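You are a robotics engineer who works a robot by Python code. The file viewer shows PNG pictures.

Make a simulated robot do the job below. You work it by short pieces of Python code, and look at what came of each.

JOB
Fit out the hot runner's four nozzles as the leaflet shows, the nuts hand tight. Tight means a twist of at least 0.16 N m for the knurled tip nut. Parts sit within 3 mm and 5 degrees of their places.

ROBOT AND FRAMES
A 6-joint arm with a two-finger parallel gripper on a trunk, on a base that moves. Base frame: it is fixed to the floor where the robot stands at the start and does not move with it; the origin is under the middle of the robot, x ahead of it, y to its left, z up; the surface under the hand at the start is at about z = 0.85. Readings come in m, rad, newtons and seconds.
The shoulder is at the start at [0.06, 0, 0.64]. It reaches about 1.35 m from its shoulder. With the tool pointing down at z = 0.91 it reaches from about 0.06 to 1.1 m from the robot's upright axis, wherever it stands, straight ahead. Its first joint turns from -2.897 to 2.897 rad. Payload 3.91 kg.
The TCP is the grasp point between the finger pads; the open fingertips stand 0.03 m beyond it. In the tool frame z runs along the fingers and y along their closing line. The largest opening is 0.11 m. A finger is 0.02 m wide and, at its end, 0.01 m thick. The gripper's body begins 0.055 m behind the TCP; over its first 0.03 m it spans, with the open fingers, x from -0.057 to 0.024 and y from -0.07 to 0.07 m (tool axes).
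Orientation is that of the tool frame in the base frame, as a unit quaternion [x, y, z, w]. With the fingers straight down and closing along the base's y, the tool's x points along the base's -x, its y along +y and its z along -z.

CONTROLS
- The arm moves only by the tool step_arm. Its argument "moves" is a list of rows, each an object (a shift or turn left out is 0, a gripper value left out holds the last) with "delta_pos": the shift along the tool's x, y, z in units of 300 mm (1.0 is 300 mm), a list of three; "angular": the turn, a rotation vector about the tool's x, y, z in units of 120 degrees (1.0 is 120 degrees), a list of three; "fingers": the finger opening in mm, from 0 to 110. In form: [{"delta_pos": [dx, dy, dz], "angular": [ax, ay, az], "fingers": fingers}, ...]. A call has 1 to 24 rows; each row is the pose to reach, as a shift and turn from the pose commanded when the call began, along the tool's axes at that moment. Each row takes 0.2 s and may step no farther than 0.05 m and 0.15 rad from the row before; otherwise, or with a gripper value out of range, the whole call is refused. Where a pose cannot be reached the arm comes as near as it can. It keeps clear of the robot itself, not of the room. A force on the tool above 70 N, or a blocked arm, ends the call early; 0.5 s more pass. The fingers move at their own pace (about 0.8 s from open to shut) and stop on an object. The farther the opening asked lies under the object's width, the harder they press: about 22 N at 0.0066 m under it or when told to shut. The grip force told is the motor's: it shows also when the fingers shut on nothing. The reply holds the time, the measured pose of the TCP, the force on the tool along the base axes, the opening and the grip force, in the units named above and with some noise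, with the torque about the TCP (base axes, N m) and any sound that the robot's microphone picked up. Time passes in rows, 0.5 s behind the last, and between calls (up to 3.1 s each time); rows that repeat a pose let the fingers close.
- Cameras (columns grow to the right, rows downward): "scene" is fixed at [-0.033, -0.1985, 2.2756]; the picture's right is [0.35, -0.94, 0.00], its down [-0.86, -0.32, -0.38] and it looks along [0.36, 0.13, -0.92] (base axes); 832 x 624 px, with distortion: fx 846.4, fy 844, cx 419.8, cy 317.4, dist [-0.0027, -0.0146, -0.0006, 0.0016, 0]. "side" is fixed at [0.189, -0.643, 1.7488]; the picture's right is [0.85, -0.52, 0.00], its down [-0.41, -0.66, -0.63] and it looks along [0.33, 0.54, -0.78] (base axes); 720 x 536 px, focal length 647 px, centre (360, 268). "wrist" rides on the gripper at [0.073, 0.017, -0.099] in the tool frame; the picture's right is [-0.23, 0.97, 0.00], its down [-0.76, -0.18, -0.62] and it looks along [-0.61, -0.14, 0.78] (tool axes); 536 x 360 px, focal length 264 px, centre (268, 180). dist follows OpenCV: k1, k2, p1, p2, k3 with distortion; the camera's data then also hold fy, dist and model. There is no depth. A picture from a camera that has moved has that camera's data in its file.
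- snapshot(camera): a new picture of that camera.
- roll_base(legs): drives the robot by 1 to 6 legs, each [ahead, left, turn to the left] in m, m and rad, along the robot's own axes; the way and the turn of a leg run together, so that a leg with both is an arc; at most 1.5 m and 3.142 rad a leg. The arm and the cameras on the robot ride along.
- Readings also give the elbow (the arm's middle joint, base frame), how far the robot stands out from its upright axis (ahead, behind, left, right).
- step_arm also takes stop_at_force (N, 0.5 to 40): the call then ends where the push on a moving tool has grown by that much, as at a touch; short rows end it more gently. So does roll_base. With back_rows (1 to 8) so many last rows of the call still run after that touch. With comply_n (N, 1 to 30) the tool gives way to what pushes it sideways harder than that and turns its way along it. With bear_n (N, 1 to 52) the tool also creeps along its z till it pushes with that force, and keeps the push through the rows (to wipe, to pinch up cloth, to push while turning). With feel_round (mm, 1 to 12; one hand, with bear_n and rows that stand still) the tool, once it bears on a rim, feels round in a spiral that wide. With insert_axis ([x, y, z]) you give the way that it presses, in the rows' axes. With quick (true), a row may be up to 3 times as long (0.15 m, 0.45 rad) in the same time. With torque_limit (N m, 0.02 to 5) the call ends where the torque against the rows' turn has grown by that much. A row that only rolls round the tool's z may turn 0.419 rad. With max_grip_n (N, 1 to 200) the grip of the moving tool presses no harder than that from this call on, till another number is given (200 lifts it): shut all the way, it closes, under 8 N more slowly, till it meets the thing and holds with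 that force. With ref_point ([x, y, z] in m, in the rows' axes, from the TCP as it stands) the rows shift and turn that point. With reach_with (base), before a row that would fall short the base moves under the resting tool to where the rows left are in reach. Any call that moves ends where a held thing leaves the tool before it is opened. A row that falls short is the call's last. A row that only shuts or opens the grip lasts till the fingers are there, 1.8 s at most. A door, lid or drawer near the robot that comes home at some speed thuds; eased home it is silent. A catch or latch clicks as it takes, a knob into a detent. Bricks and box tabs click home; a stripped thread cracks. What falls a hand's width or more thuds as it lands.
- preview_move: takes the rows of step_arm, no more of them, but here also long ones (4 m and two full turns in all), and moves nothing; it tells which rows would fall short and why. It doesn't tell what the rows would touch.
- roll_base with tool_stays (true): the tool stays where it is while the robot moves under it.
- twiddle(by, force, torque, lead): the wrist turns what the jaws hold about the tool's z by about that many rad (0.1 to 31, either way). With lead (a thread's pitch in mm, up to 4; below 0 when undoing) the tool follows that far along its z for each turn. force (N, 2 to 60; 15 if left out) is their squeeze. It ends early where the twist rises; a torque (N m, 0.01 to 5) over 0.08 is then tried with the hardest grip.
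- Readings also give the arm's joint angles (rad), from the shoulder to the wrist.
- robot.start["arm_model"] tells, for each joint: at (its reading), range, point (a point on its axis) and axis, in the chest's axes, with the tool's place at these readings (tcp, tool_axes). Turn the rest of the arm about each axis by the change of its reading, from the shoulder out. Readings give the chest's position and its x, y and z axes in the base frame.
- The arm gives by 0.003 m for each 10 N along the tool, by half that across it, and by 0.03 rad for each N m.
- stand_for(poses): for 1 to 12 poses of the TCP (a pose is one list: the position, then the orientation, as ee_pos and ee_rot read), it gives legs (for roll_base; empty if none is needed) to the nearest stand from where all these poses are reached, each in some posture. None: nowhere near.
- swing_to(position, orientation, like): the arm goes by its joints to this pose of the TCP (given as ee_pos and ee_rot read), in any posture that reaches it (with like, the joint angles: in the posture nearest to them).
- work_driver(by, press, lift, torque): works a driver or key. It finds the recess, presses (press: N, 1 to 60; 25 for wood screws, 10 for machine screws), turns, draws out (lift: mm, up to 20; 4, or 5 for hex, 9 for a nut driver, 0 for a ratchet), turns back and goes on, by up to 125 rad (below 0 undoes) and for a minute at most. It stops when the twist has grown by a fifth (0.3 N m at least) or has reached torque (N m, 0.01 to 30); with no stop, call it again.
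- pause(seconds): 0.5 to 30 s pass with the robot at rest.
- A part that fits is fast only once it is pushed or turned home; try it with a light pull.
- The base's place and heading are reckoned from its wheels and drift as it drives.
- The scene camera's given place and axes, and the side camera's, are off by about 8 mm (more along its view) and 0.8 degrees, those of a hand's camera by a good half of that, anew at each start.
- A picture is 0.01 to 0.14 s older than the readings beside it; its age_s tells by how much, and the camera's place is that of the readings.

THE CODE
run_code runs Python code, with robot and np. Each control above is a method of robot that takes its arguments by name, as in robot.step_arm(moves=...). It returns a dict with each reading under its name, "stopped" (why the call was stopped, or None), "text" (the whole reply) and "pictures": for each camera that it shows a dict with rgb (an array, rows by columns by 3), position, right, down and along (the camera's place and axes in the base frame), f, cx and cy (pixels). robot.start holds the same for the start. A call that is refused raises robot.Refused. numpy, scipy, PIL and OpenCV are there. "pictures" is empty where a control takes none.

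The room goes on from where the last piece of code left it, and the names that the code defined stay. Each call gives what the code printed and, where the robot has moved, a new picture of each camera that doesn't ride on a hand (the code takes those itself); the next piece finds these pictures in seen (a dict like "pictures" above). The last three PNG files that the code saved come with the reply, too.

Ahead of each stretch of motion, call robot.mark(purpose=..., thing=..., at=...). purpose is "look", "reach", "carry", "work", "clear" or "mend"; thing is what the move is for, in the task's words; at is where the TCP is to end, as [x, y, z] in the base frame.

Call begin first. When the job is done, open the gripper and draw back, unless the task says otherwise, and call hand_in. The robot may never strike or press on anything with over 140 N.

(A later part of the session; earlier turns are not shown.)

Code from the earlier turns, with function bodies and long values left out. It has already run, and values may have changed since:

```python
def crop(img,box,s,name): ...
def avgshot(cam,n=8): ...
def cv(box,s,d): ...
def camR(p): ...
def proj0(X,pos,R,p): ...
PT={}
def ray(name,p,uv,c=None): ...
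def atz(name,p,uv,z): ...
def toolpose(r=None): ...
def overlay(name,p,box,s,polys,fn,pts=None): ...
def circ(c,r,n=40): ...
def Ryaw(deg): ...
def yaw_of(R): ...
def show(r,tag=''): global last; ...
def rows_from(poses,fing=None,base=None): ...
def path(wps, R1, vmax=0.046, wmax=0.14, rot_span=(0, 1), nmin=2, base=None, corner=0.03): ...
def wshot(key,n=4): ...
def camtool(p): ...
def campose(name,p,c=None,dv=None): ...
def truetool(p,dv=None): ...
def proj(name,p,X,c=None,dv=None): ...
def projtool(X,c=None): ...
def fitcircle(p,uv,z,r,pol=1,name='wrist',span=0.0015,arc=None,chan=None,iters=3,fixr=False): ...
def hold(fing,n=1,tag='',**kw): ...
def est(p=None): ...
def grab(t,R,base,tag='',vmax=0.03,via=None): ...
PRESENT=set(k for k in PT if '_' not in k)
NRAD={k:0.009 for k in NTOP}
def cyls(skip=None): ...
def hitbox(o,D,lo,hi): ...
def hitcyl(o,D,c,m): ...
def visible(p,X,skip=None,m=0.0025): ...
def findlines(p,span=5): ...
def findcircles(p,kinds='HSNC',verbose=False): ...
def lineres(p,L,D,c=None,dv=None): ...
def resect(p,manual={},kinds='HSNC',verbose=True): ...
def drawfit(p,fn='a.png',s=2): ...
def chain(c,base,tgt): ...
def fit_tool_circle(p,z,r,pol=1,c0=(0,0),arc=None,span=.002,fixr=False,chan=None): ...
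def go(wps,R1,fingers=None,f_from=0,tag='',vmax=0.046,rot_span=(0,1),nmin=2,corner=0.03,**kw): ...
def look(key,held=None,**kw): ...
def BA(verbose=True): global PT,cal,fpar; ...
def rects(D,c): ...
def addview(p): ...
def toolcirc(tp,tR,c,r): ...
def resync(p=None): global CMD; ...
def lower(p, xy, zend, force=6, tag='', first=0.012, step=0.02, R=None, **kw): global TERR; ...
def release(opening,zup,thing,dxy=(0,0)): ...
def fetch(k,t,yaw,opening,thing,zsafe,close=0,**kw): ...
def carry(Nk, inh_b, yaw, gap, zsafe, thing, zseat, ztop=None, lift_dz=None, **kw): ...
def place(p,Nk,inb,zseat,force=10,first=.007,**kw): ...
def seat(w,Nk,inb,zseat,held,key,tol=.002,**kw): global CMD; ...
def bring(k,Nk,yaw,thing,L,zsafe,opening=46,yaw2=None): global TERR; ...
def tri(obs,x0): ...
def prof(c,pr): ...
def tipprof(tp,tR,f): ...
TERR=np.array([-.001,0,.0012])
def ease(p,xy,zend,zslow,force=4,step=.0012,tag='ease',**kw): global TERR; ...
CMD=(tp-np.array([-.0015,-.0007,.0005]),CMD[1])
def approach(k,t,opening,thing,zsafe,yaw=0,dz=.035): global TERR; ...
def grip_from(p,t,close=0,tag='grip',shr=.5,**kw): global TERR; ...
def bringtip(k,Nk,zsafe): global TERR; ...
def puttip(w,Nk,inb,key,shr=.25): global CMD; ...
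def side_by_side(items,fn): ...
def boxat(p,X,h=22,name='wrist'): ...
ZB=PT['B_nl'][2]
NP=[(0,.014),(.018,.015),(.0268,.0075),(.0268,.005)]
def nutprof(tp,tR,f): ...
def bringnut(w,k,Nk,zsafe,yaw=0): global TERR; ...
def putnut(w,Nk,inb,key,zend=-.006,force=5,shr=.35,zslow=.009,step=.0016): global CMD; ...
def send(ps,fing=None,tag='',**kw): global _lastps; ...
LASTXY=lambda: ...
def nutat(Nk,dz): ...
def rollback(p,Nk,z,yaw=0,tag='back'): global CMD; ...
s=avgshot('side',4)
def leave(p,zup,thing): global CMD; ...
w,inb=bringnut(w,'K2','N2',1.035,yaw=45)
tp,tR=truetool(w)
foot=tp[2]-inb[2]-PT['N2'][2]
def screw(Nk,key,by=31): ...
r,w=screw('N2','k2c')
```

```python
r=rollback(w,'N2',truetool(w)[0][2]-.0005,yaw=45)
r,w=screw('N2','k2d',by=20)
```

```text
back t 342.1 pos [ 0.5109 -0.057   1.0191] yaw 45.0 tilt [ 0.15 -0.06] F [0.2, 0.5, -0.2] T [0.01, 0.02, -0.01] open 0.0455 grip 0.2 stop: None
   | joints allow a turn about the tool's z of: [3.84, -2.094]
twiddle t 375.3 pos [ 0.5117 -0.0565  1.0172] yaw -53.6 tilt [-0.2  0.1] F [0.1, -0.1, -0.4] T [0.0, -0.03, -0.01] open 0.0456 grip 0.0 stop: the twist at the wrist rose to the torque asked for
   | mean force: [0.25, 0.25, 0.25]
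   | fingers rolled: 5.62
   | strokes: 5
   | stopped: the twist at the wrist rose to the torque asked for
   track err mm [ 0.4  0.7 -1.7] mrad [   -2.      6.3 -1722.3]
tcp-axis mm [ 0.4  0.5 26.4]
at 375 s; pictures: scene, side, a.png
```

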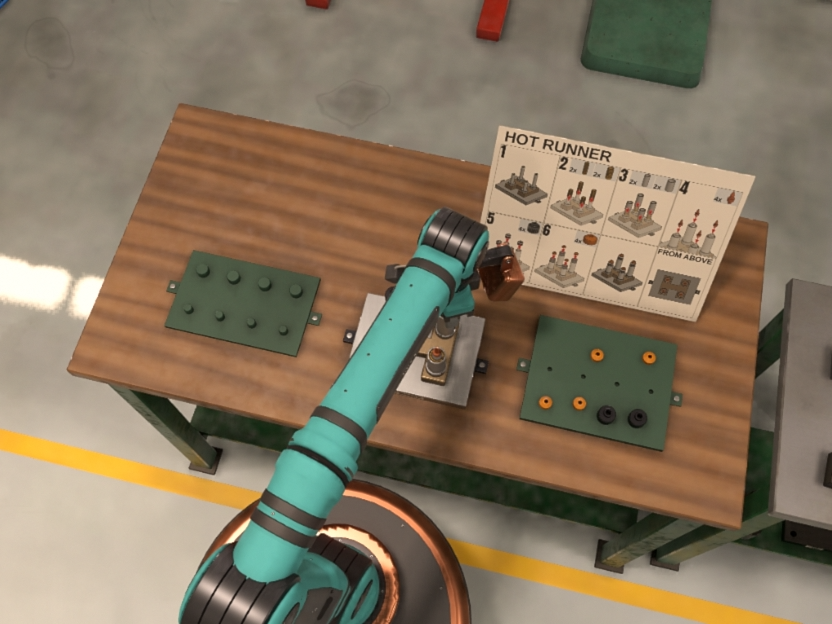

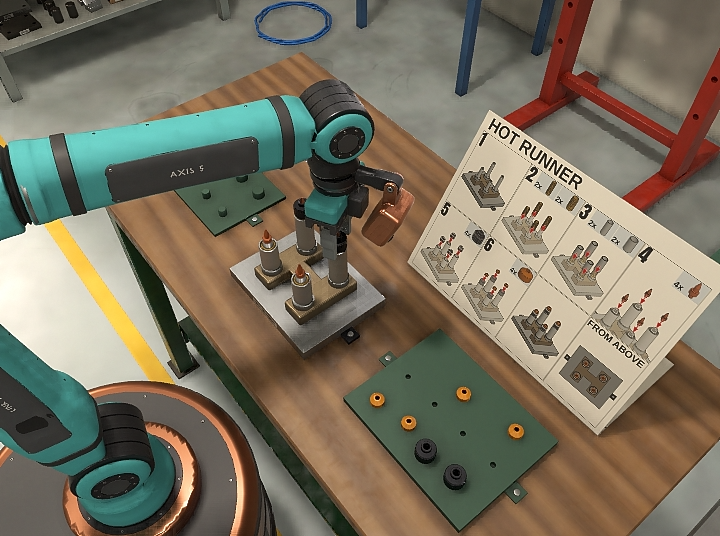

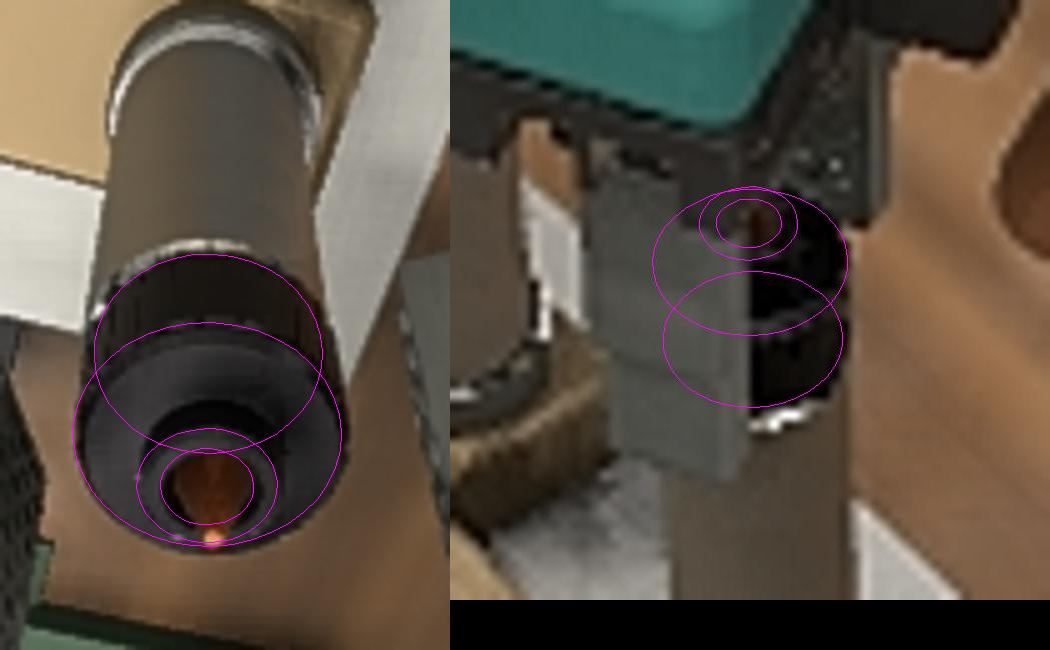

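```python
NRAD['N2']=.016
tp,tR=truetool(w); s=avgshot('side',4); c=avgshot('scene',4)
def ring(dz,r): return circ(tp+[0,0,dz],r,80)
overlay('side',s,(330,160,430,270),8,[],'a.png'); overlay('scene',c,(460,230,545,315),9,[],'b.png')
print(tp,yaw_of(tR))
```

```text
[ 0.5116 -0.0562  1.0173] -53.68158362267638
at 375 s; pictures: a.png, b.png
```

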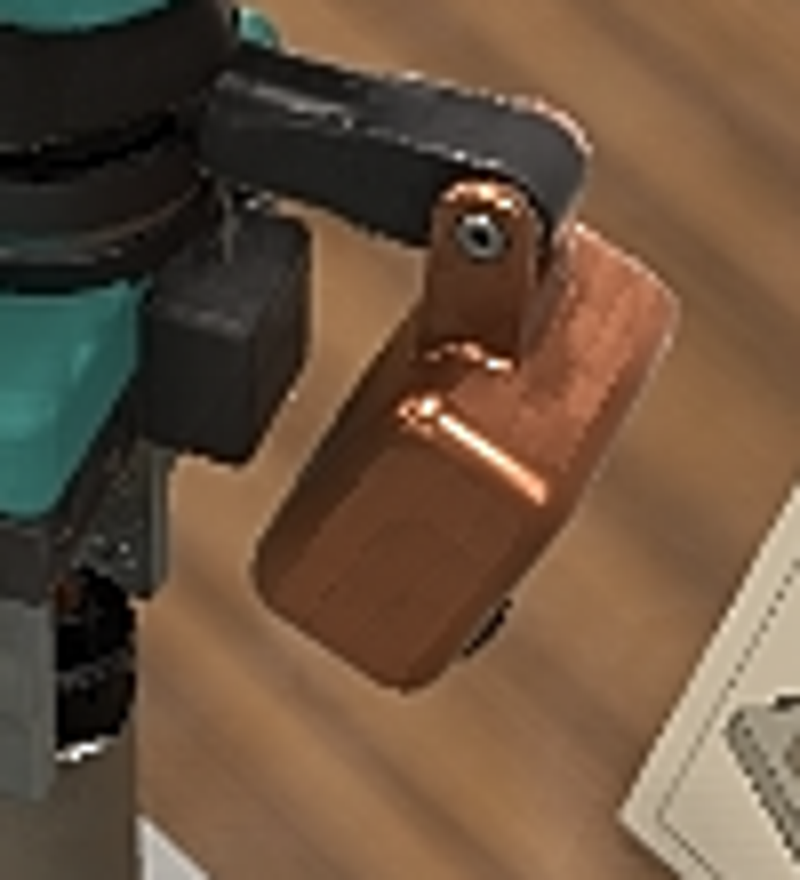

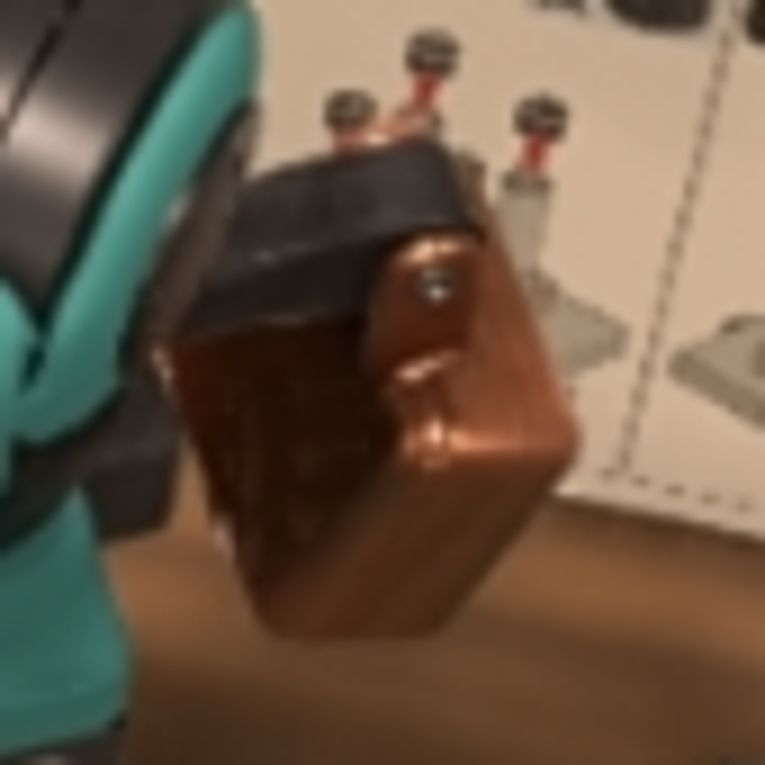

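```python
for a,b in(((478,236),(435,286)),((405,692),(432,638)),((255,585),(268,635)),((548,500),(575,450))):
    X,e=tri([('side',s,(330+a[0]/8,160+a[1]/8)),('scene',c,(460+b[0]/9,230+b[1]/9))],tp+[0,-.08,.07]); print((X-tp)@tR,e)
```

```text
[-0.0848 -0.0153 -0.1304] [-0.2  0.1  0.1 -0.2]
[-0.0853 -0.0421 -0.0448] [-0.2  0.2  0.1 -0.3]
[-0.0554 -0.0383 -0.0559] [-0.3  0.2  0.1 -0.3]
[-0.1067 -0.0361 -0.0968] [-0.1  0.1  0.1 -0.1]
at 375 s; pictures: none, as the robot has not moved
```

```python
r=leave(w,1.06,'tip nut')
w=approach('K3',np.r_[PT['K3'][:2],ZB+.035],46,'tip nut',1.04,yaw=70)
tp,tR=truetool(w); print(tp,list(w['L']),list(w['o']))
overlay('wrist',w,(150,20,400,200),4,prof(PT['K3'],NP)+prof(PT['K4'],NP),'a.png')
```

```text
leave t 376.3 pos [ 0.5107 -0.0556  1.0593] yaw -38.6 tilt [ 0.32 -0.11] F [0.3, -0.7, 0.0] T [-0.01, -0.03, 0.01] open 0.0456 grip 0.0 stop: None
   | joints allow a turn about the tool's z of: [2.443, -3.491]
approach t 380.9 pos [ 0.474  -0.3699  0.9299] yaw 70.2 tilt [-0.07  0.09] F [-0.5, 1.1, -0.7] T [0.02, 0.03, 0.0] open 0.0456 grip 0.2 stop: None
   | joints allow a turn about the tool's z of: [4.887, -1.047]
   track err mm [ 1.9 -1.7 -0.9] mrad [-0.4  2.9  2. ]
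[ 0.4734 -0.3697  0.9297] [('B_fl', 'B_fr'), ('B_fr', 'B_nr')] ['C2', 'C4']
at 381 s; pictures: scene, side, a.png
```

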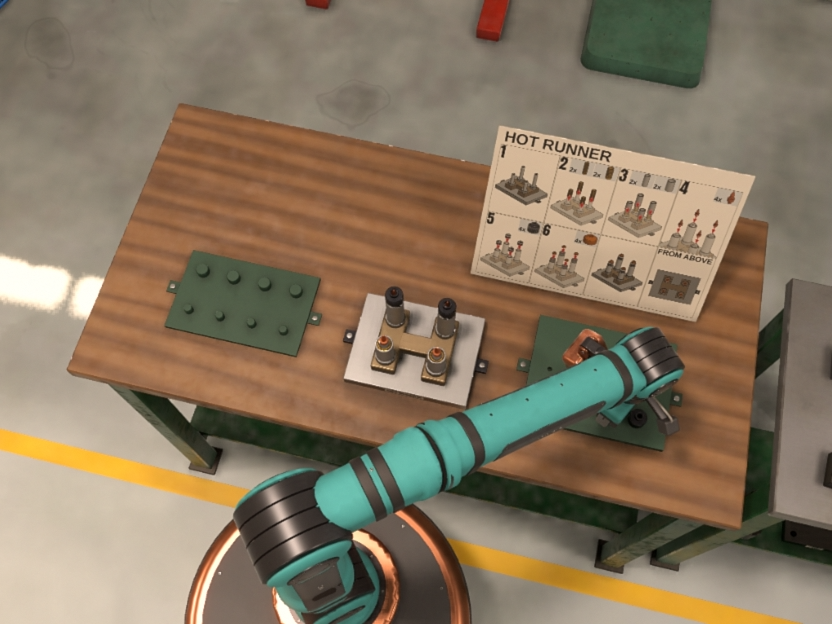

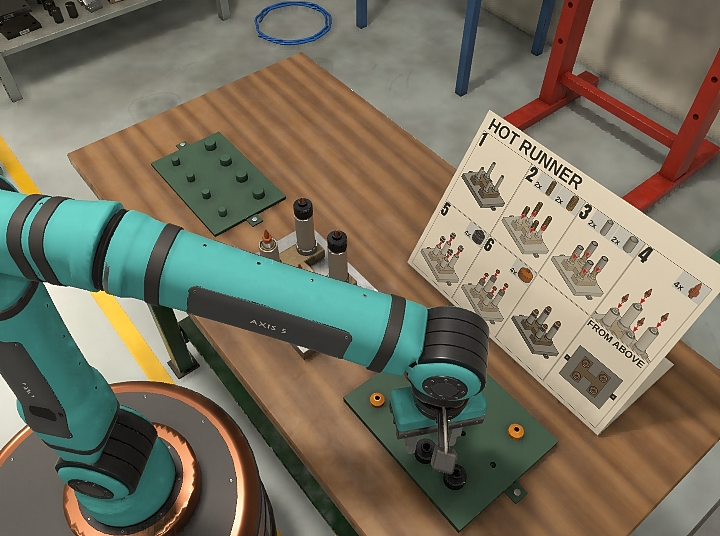

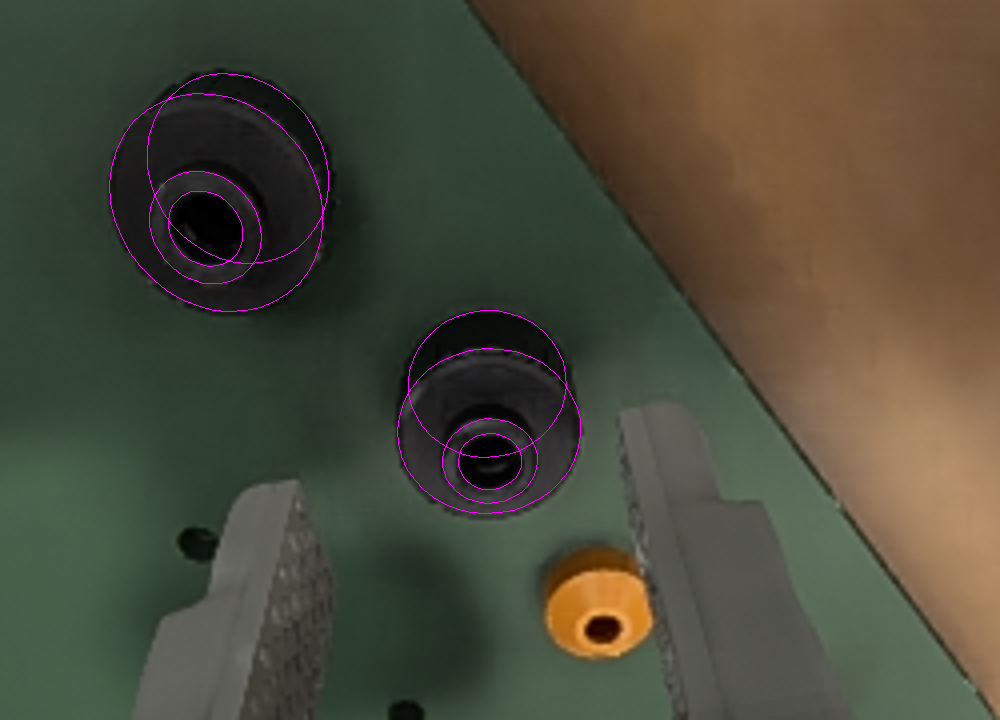

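```python
MERR=np.array([-.0003,-.0003,.0005])
w,inb=bringnut(w,'K3','N3',1.02,yaw=70)
```

```text
grip t 383.0 pos [ 0.4698 -0.3704  0.8967] yaw 70.0 tilt [0.19 0.13] F [0.9, 0.1, 1.1] T [0.0, 0.0, 0.0] open 0.0295 grip 22.0 stop: None
   | joints allow a turn about the tool's z of: [4.887, -1.047]
   track err mm [ 0.5 -2.5 -0.3] mrad [ 2.5 -0.7  1.9]
nut foot in hand [-0.0016  0.0002  0.0353]
carry t 386.8 pos [0.4284 0.0232 1.0354] yaw 70.0 tilt [-0.07  0.09] F [-0.5, -0.6, -1.0] T [0.01, -0.03, -0.03] open 0.0295 grip 21.8 stop: None
   | joints allow a turn about the tool's z of: [4.014, -1.745]
resect [0.4281 0.0219 1.0352] tilt [-0.08  0.08] yaw 70.11 dv [ 0.  -0.5 -0.2 -1.  -0.1  0.2] rd [ 0.3  0.8 -0.1 -0.7 -0.3 -0.9] sig [0.2 0.4 0.4 1.1 1.1 1.1]
   lines ['A_fr_nr', 'P_nl_fl', 'P_fl_fr', 'P_nr_nl'] [-0.  -0.1 -0.2 -0.1 -0.3  0.2  0.1 -0. ]
   pts {}
   track err mm [-0.2 -0.2  2.2] mrad [1.4 1.4 2. ]
bore in hand (array([-0.0015,  0.0002,  0.0085]), np.float64(0.004640366982247368), np.float64(0.00013284547040773483), 58)
miss mm [ 0.   0.2 33.7]
at 387 s; pictures: scene, side, b.png
```

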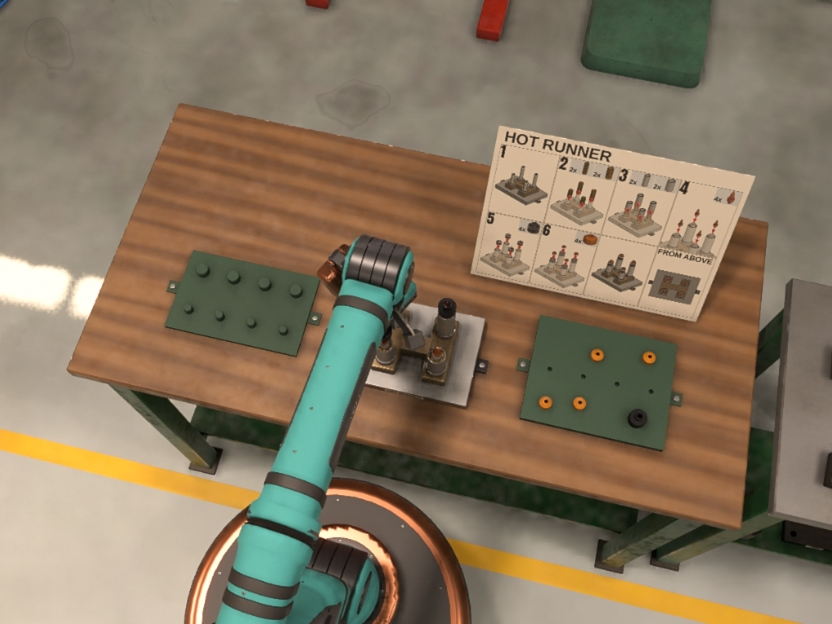

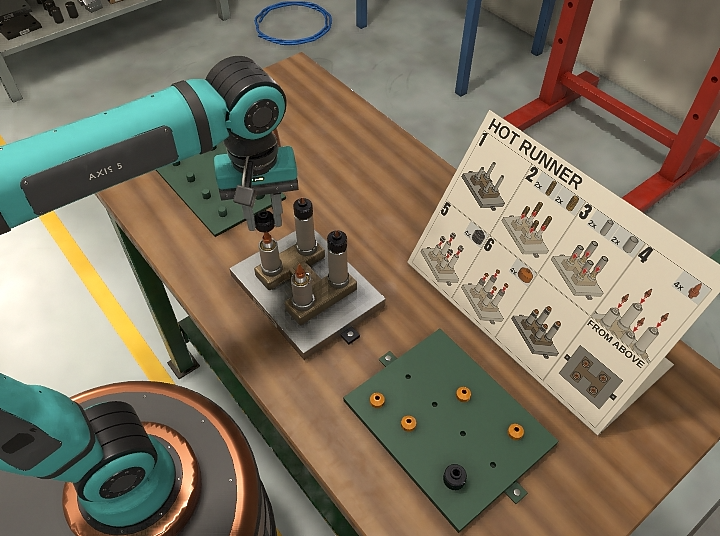

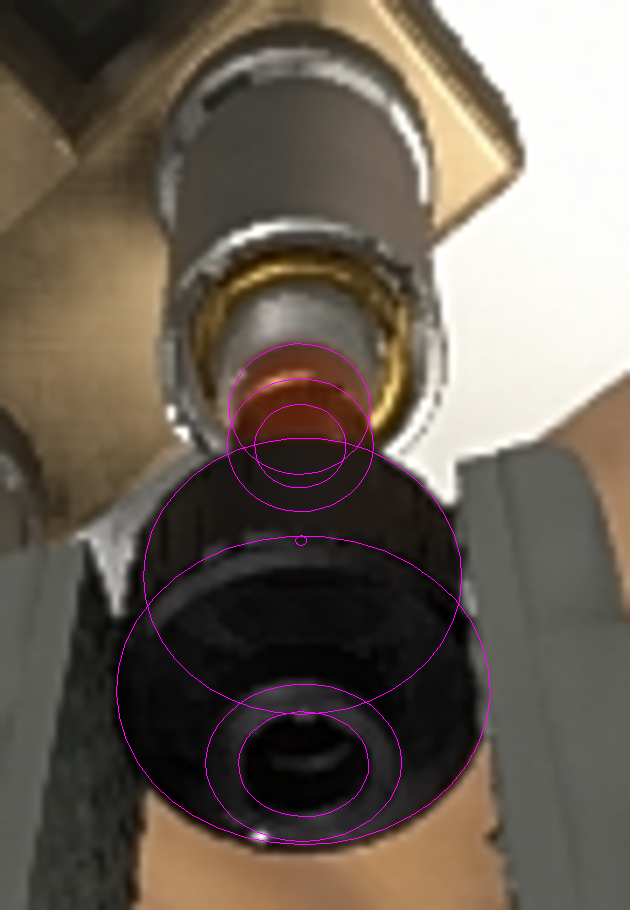

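```python
def setnut(w,Nk,inb,key,shr=.3):
    global TERR,CMD
    tp,tR=truetool(w); e=tp-CMD[0]; TERR=e+shr*(MERR-e); ZN=PT[Nk][2]; off=(tR@inb)[:2]
    xy=PT[Nk][:2]-off-TERR[:2]; zc=ZN+inb[2]-TERR[2]
    zz=list(np.linspace(CMD[0][2],zc+.008,6)[1:])+list(np.linspace(zc+.008,zc-.0036,7)[1:])
    ps=[(np.r_[xy,z],CMD[1]) for z in zz]
    if np.linalg.norm(off)>.0007: ps.append((np.r_[xy+off*.65,zc-.0038],CMD[1]))
    r=send(ps,None,'set',stop_at_force=12)
    p=look(key,held=(.016,0,.036),verbose=False); tp,tR=truetool(p); m=tp+tR@inb-PT[Nk]; print('foot from nozzle top mm',(m*1000).round(1))
    assert -.0045<m[2]<-.0018
    robot.mark(purpose='work',thing='tip nut',at=[float(PT[Nk][0]),float(PT[Nk][1]),float(tp[2]-.006)])
    return p
inb[0]=-.0015
w=setnut(w,'N3',inb,'k3b')
r,w=screw('N3','k3c')
```

```text
set t 389.5 pos [0.4278 0.0207 0.9991] yaw 70.0 tilt [-0.07  0.09] F [2.0, -1.3, 7.1] T [0.01, 0.01, 0.06] open 0.0295 grip 22.0 stop: None
   | joints allow a turn about the tool's z of: [4.014, -1.745]
   track err mm [-1.  -2.2  2.9] mrad [1.  1.3 1.4]
foot from nozzle top mm [-0.6 -1.  -2.6]
twiddle t 450.2 pos [0.4293 0.0231 0.9954] yaw -139.7 tilt [-0.24 -0.33] F [-0.2, 0.4, 0.2] T [0.0, 0.02, -0.01] open 0.0453 grip 0.1 stop: None
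   | mean force: [0.05, 0.2, -0.48]
   | fingers rolled: 19.373
   | strokes: 7
   track err mm [ 0.  -0.4 -1.7] mrad [   3.     9.5 2622.8]
tcp-axis mm [ 0.2 -0.7 28.1]
at 450 s; pictures: scene, side, a.png
```

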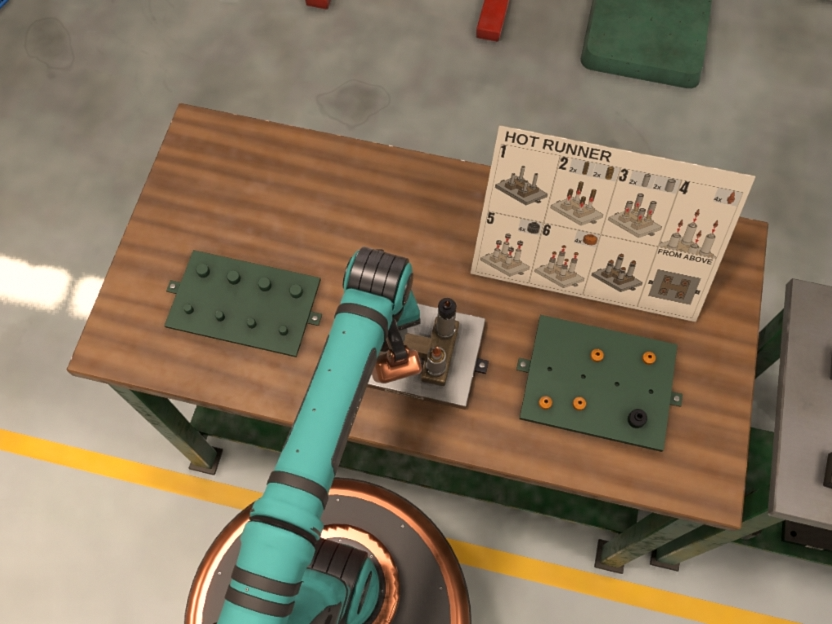

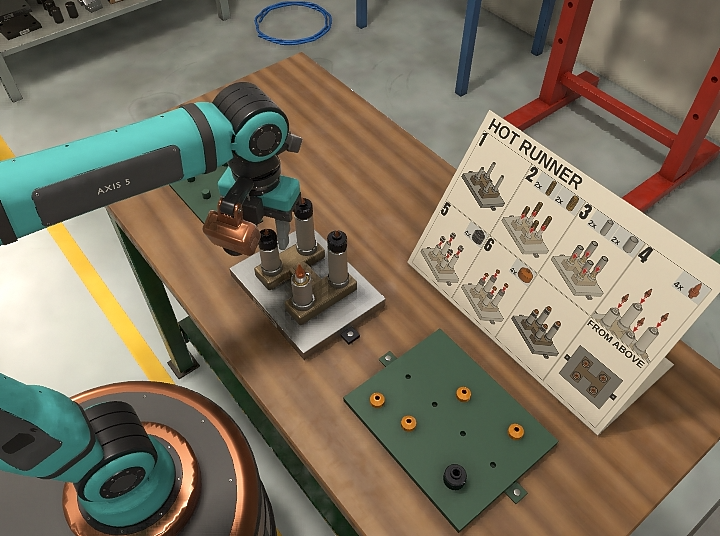

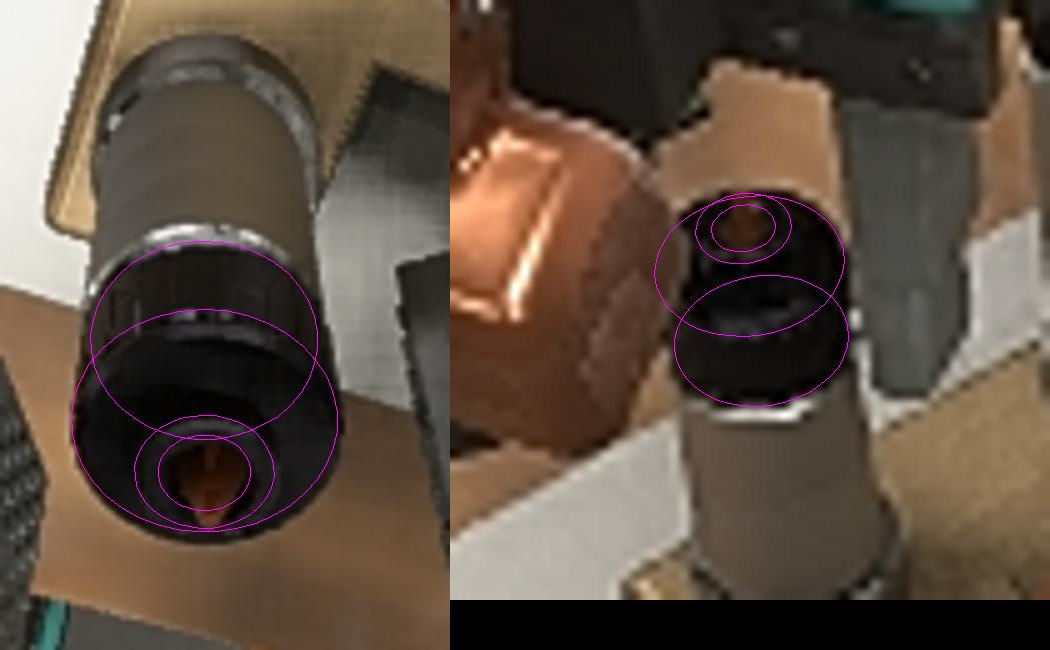

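```python
r=rollback(w,'N3',truetool(w)[0][2]-.0005,yaw=45)
r,w=screw('N3','k3d',by=20)
```

```text
back t 452.7 pos [0.4284 0.024  0.9933] yaw 45.0 tilt [0.27 0.24] F [-0.6, 0.3, 0.2] T [0.02, -0.01, 0.01] open 0.0453 grip 0.0 stop: None
   | joints allow a turn about the tool's z of: [3.665, -2.269]
twiddle t 477.8 pos [0.4289 0.0243 0.9915] yaw -87.9 tilt [-0.24 -0.41] F [0.2, 0.2, -0.6] T [0.01, 0.0, 0.0] open 0.0453 grip 0.1 stop: the twist at the wrist rose to the torque asked for
   | mean force: [-0.1, 0.29, -0.11]
   | fingers rolled: 5.637
   | strokes: 4
   | stopped: the twist at the wrist rose to the torque asked for
   track err mm [ 0.1 -0.4 -1.7] mrad [   -6.2    -7.2 -2318.6]
tcp-axis mm [ 0.1 -0.6 25.9]
at 478 s; pictures: scene, side, a.png
```

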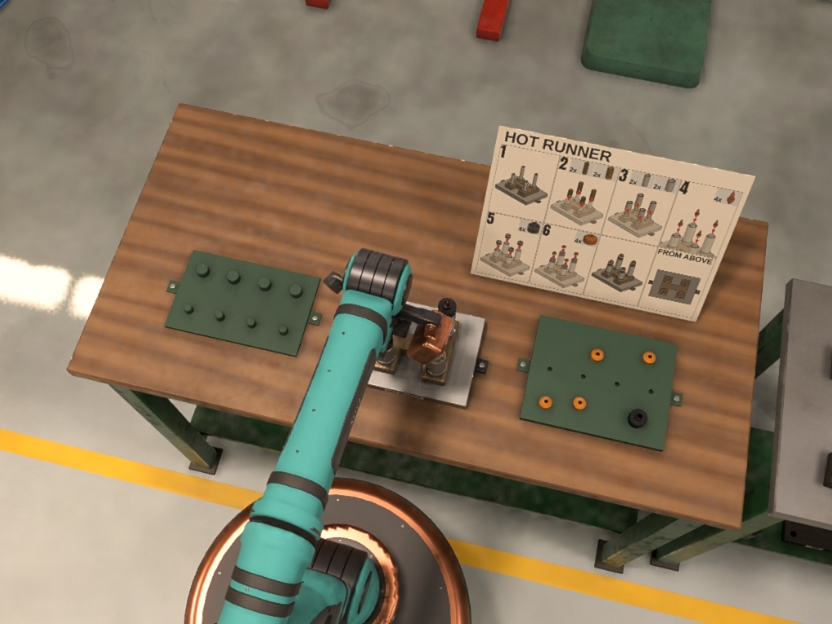

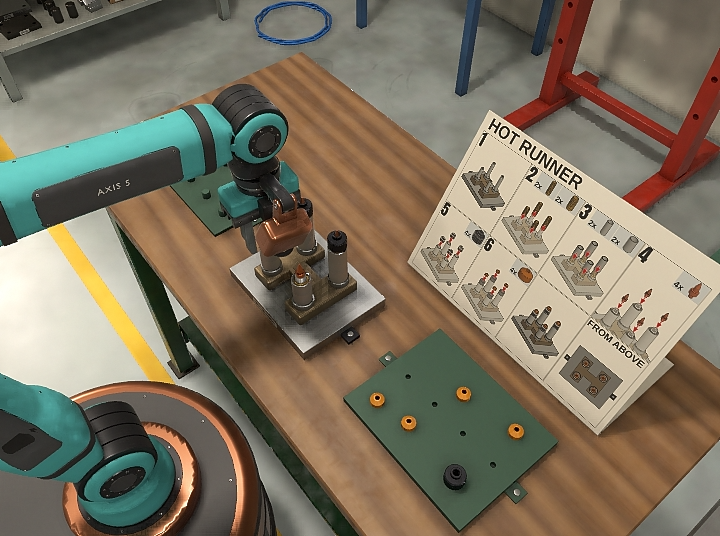

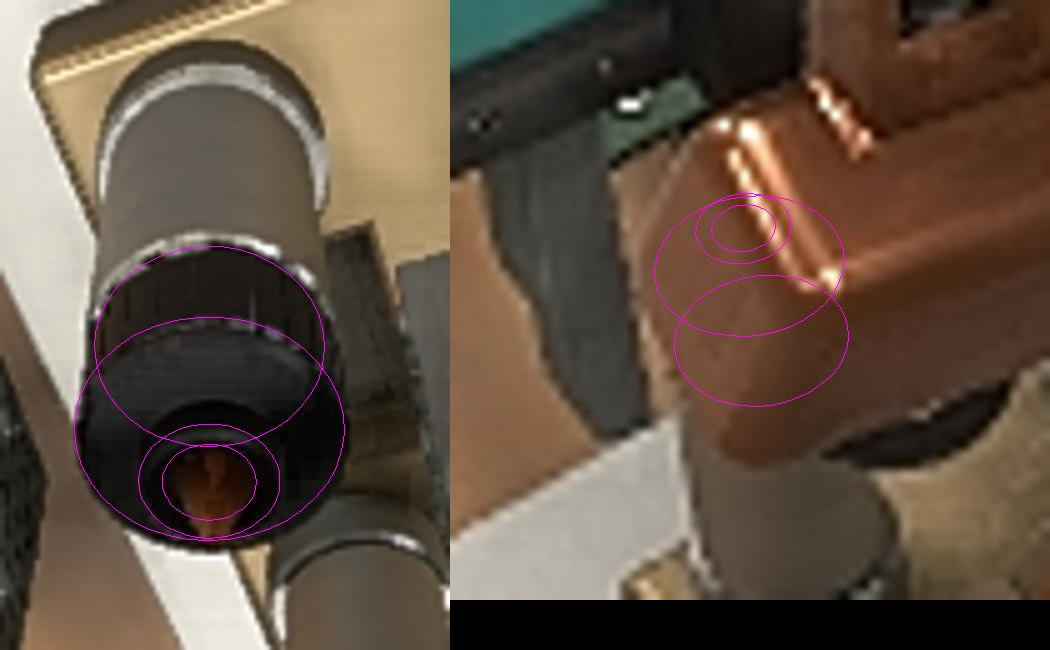

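```python
NRAD['N3']=.016; MERR=np.array([-.0006,-.0006,.0006])
r=leave(w,1.045,'tip nut')
w=approach('K4',np.r_[PT['K4'][:2],ZB+.035],46,'tip nut',1.04,yaw=0)
w,inb=bringnut(w,'K4','N4',1.015,yaw=0)
```

```text
leave t 478.7 pos [0.4299 0.0241 1.0453] yaw -72.8 tilt [0.07 0.09] F [0.9, -0.5, -0.2] T [0.03, 0.0, -0.01] open 0.0453 grip 0.1 stop: None
   | joints allow a turn about the tool's z of: [1.571, -4.189]
approach t 482.4 pos [ 0.4855 -0.4201  0.9334] yaw 0.1 tilt [0.23 0.11] F [-0.3, -0.6, -0.3] T [0.01, -0.01, 0.04] open 0.0453 grip 0.0 stop: None
   | joints allow a turn about the tool's z of: [3.665, -2.094]
   track err mm [ 0.3 -0.8  1.7] mrad [ 1.6 -1.7  0.4]
grip t 484.3 pos [ 0.4854 -0.4185  0.8958] yaw 0.1 tilt [0.23 0.11] F [0.2, 0.2, 1.7] T [0.02, -0.03, 0.03] open 0.0295 grip 21.8 stop: None
   | joints allow a turn about the tool's z of: [3.665, -2.094]
   track err mm [0.8 0.6 1.6] mrad [ 3.4 -1.9  1.4]
nut foot in hand [ 0.001  -0.0012  0.0351]
carry t 487.9 pos [ 0.4421 -0.0627  1.0341] yaw 0.1 tilt [0.23 0.11] F [0.6, 0.0, -0.5] T [-0.01, 0.04, 0.02] open 0.0295 grip 22.2 stop: None
   | joints allow a turn about the tool's z of: [3.142, -2.793]
resect [ 0.4409 -0.0634  1.0336] tilt [0.05 0.1 ] yaw 0.08 dv [ 0.3  0.8 -0.7 -0.7 -0.6  1.3] rd [ 1.6  1.6 -0.2 -0.4 -3.8  2. ] sig [0.2 0.2 0.1 0.6 1.1 0.6]
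   lines ['A_fr_nr', 'B_nl_fl', 'B_fl_fr', 'B_fr_nr', 'P_nl_fl', 'P_fl_fr', 'P_fr_nr', 'P_nr_nl'] [ 0.  -0.  -0.  -0.   0.  -0.  -0.  -0.  -0.  -0.  -0.2 -0.1 -0.1 -0.  -0.2  0.1]
   pts {'C1': (-0.2, 0.1), 'C2': (0.1, 0.1), 'C3': (0.1, 0.1), 'C4': (-0.0, -0.0)}
   track err mm [-0.5  2.   0.8] mrad [ 1.7 -0.8  1.3]
bore in hand (array([0.001 , 0.0006, 0.0083]), np.float64(0.004821467336431127), np.float64(0.00013351351272408198), 47)
miss mm [ 0.1  2.7 32.2]
at 488 s; pictures: scene, side, b.png
```

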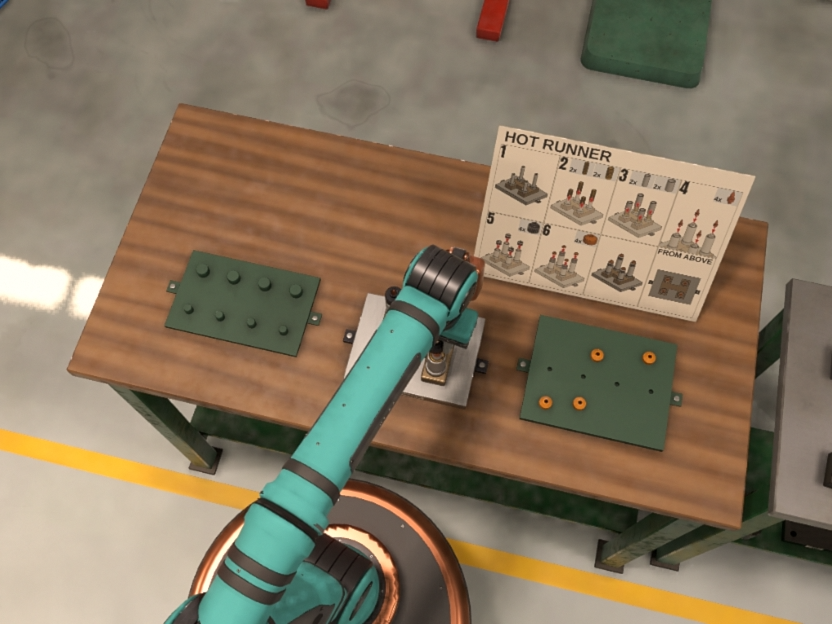

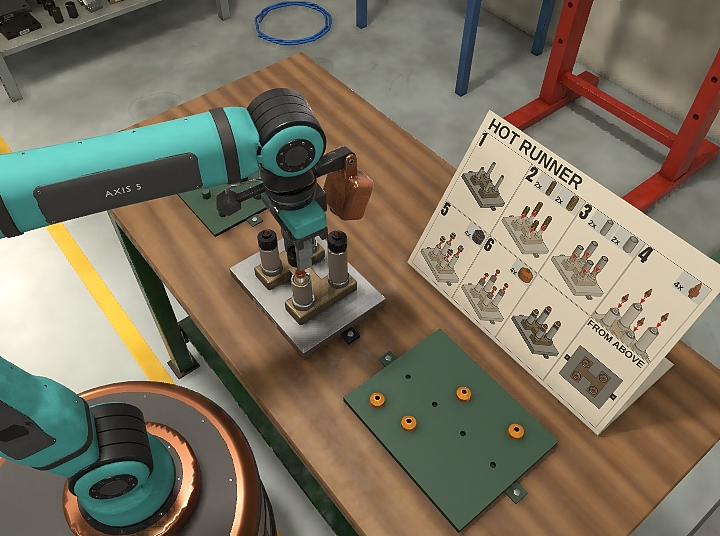

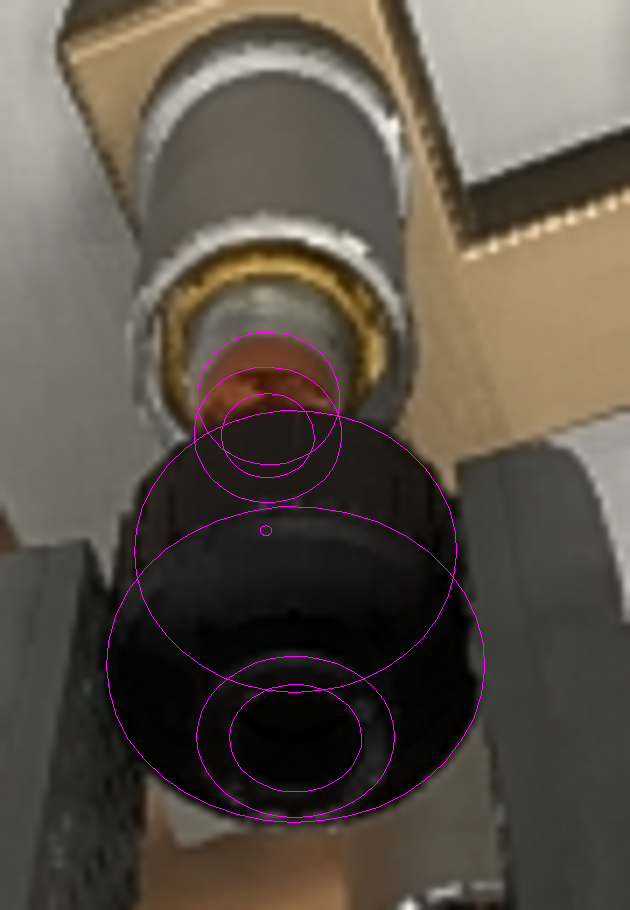

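```python
MERR=np.array([-.0002,.0003,.0008])
w=setnut(w,'N4',inb,'k4b')
r,w=screw('N4','k4c')
```

```text
set t 490.6 pos [ 0.4401 -0.0672  0.9982] yaw 0.1 tilt [-0.    0.46] F [4.1, 6.6, 3.2] T [0.18, -0.01, 0.01] open 0.0296 grip 22.1 stop: None
   | joints allow a turn about the tool's z of: [3.142, -2.793]
   track err mm [0.3 1.1 1.7] mrad [ 7.5 -1.8  1.1]
foot from nozzle top mm [ 0.1 -0.1 -2.9]
twiddle t 550.1 pos [ 0.4406 -0.0652  0.9944] yaw -159.6 tilt [-0.43 -0.19] F [0.1, -0.5, 0.0] T [0.0, 0.0, 0.0] open 0.0453 grip 0.1 stop: None
   | mean force: [-0.3, 0.3, -0.02]
   | fingers rolled: 18.5
   | strokes: 7
   track err mm [-1.   0.6 -1.6] mrad [  -11.1    -4.8 -2786.4]
tcp-axis mm [-0.2 -1.  28.9]
at 550 s; pictures: scene, side, a.png
```

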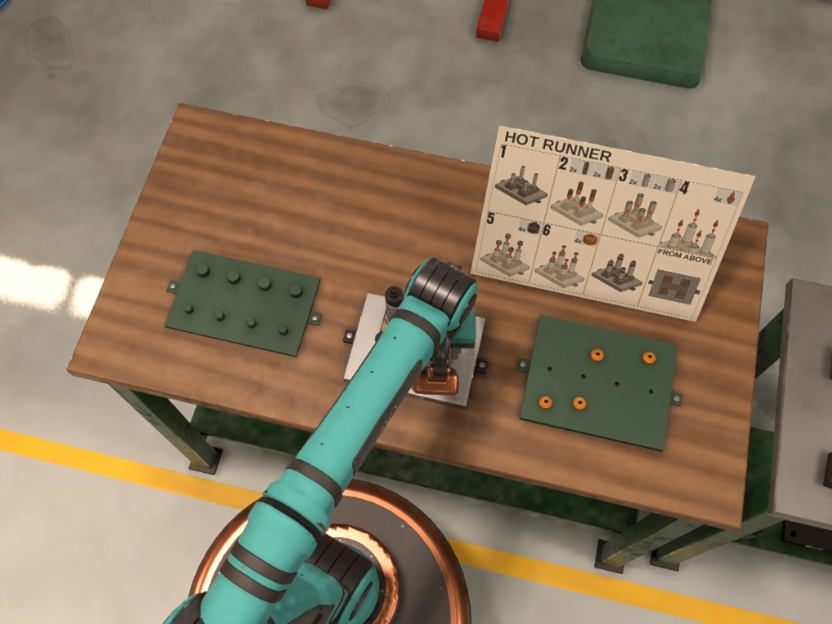

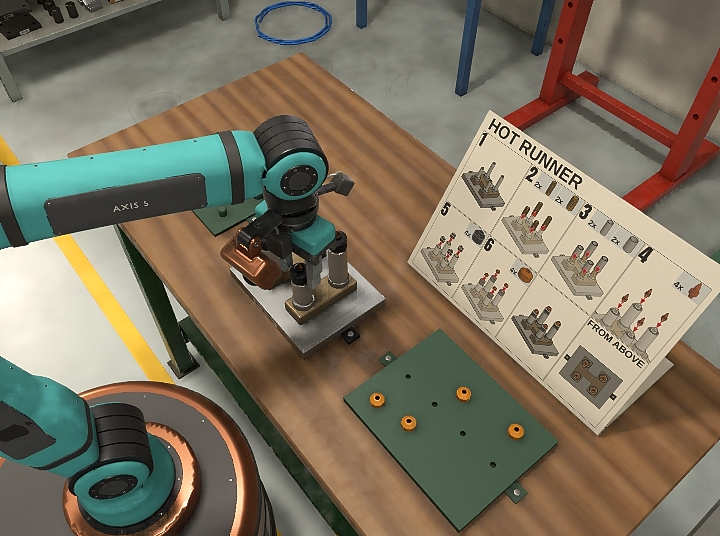

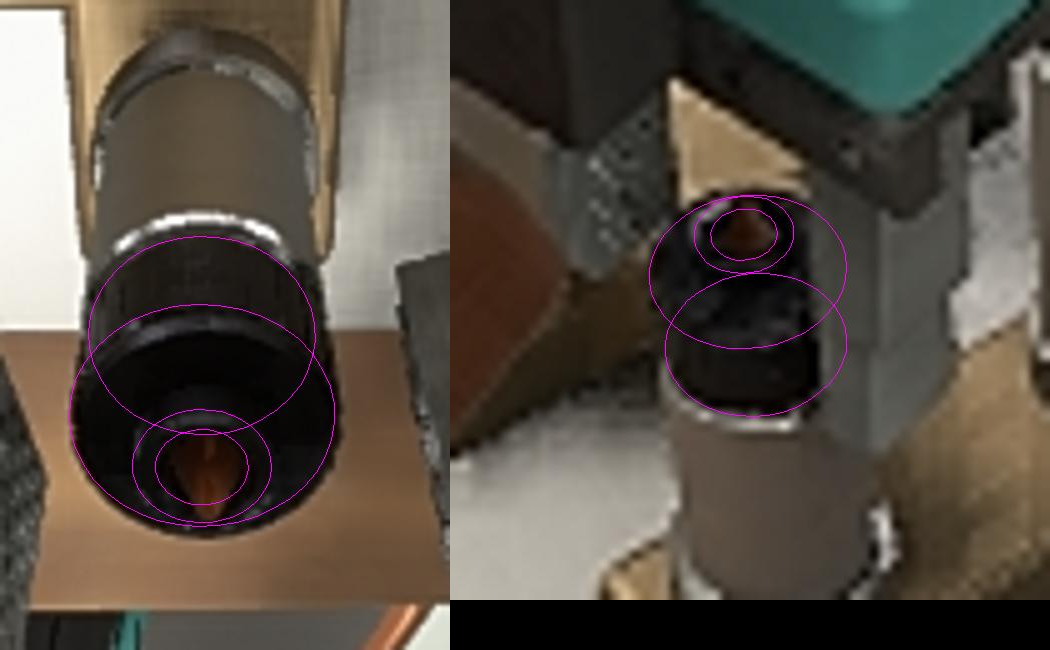

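```python
r=rollback(w,'N4',truetool(w)[0][2]-.0008,yaw=30)
r,w=screw('N4','k4d',by=20)
```

```text
back t 552.5 pos [ 0.4398 -0.0654  0.9951] yaw 30.1 tilt [0.33 0.09] F [0.6, 0.3, 0.2] T [-0.03, 0.02, 0.02] open 0.0453 grip 0.1 stop: None
   | joints allow a turn about the tool's z of: [3.665, -2.269]
twiddle t 586.5 pos [ 0.4408 -0.0664  0.9947] yaw 4.2 tilt [ 0.23 -0.11] F [-0.3, -0.3, 0.4] T [-0.01, 0.0, 0.0] open 0.0463 grip 0.0 stop: the twist at the wrist rose to the torque asked for
   | mean force: [-0.22, 0.3, 0.0]
   | fingers rolled: 6.475
   | strokes: 5
   | stopped: the twist at the wrist rose to the torque asked for
   track err mm [ 0.6 -0.4 -0.6] mrad [   1.    -3.  -451.4]
tcp-axis mm [ 0.6 -0.6 27.5]
at 587 s; pictures: scene, side, a.png
```

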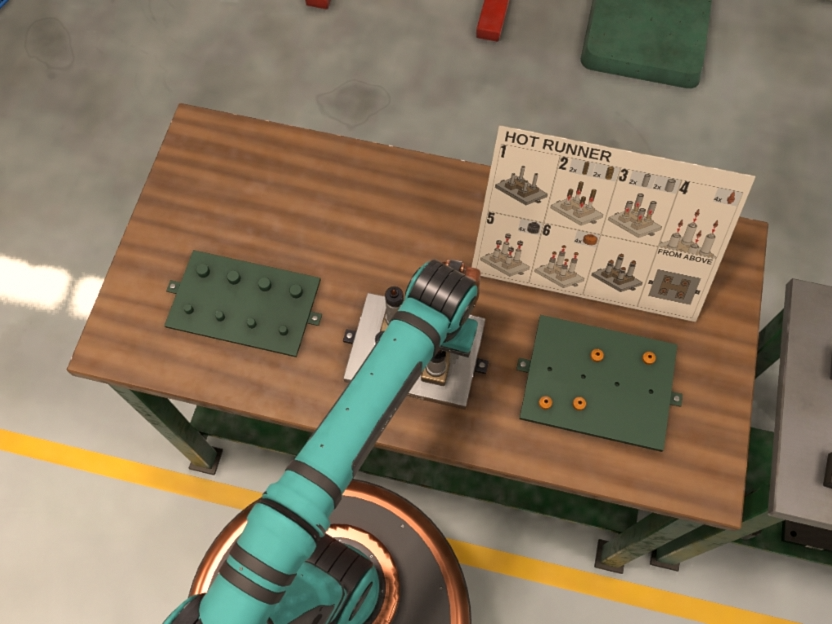

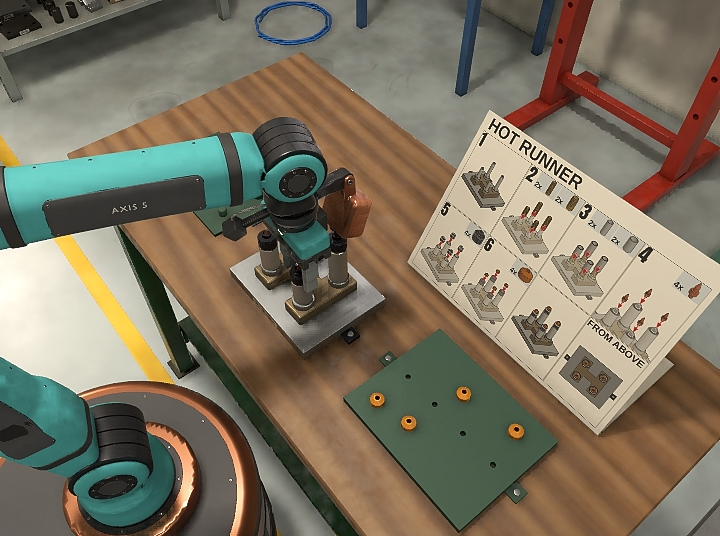

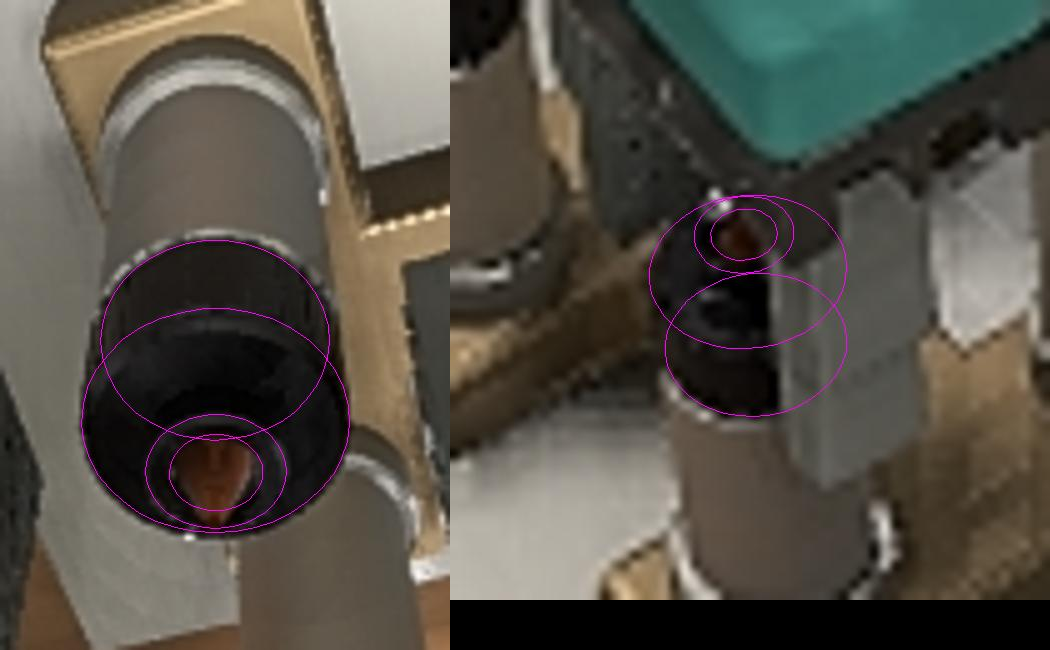

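```python
NRAD['N4']=.016; MERR=np.array([-.0005,-.0004,.0006])
CP=[(0,.011),(.009,.0112),(.0137,.005),(.0137,.0034)]
def capprof(tp,tR,f): return [toolcirc(tp,tR,f-[0,0,h],r) for h,r in CP]
def bringcap(k,Nk,zsafe):
    global TERR
    t=np.r_[PT[k][:2],ZB+.0314]; w=approach(k,t,38,'cap',1.05,dz=.028)
    r=grip_from(w,t+[0,-.0002,0],shr=.4)
    PRESENT.discard(k); w=look(k+'g',held=(.012,0,.033),verbose=False); tp,tR=truetool(w); inh=(np.r_[PT[k][:2],ZB]-tp)@tR; print('cap foot in hand',inh)
    assert .018<r['opening']<.025
    inb=np.array([inh[0],.0002,inh[2]]); TERR=MERR.copy()
    carry(Nk,inb,0,.031,zsafe,'cap',PT[Nk][2]+.011,lift_dz=.14)
    w=look(k+'a',held=(.012,0,.033),verbose=False); tp,tR=truetool(w)
    print('bore in hand',fit_tool_circle(w,inb[2]-.0137,.0035,c0=inb[:2],span=.0013,chan=(1,0,0)))
    overlay('wrist',w,(225,60,315,180),7,capprof(tp,tR,inb)+nutat(Nk,-.009)[2:],'b.png')
    print('miss mm',((tp+tR@inb-PT[Nk])*1000).round(1)); return w,inb
r=leave(w,1.04,'tip nut')
w,inb=bringcap('C1','N1',1.035)
```

```text
leave t 587.5 pos [ 0.4397 -0.0668  1.0397] yaw 0.2 tilt [0.23 0.  ] F [0.4, 0.2, 0.1] T [0.0, 0.03, 0.0] open 0.0463 grip 0.1 stop: None
   | joints allow a turn about the tool's z of: [3.142, -2.793]
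approach t 590.4 pos [ 0.5757 -0.3248  0.9201] yaw 0.2 tilt [0.11 0.11] F [-0.4, 1.0, 0.1] T [0.02, 0.02, -0.01] open 0.0373 grip 0.0 stop: None
   | joints allow a turn about the tool's z of: [3.491, -2.443]
   track err mm [ 1.7 -1.   0.5] mrad [ 2.5 -3.3  3.5]
grip t 591.7 pos [ 0.5722 -0.3224  0.8936] yaw 0.2 tilt [0.11 0.23] F [0.5, 0.5, 0.8] T [0.03, -0.01, -0.01] open 0.0205 grip 22.1 stop: None
   | joints allow a turn about the tool's z of: [3.491, -2.443]
   track err mm [ 0.9 -0.6  1.6] mrad [ 3.5 -2.1  3.4]
cap foot in hand [ 0.0001 -0.      0.0325]
carry t 595.7 pos [0.4984 0.0315 1.0545] yaw 0.2 tilt [-0.    0.11] F [-0.6, -0.9, 0.5] T [-0.02, 0.0, 0.0] open 0.0205 grip 22.4 stop: None
   | joints allow a turn about the tool's z of: [2.793, -2.967]
   track err mm [-1.4 -0.4 -0.1] mrad [ 1.5 -0.5  3. ]
bore in hand (array([0.0006, 0.0001, 0.0188]), np.float64(0.0024450375338552714), np.float64(0.00016732876053461424), 48)
miss mm [-0.9  0.1 30.3]
at 596 s; pictures: scene, side, b.png
```

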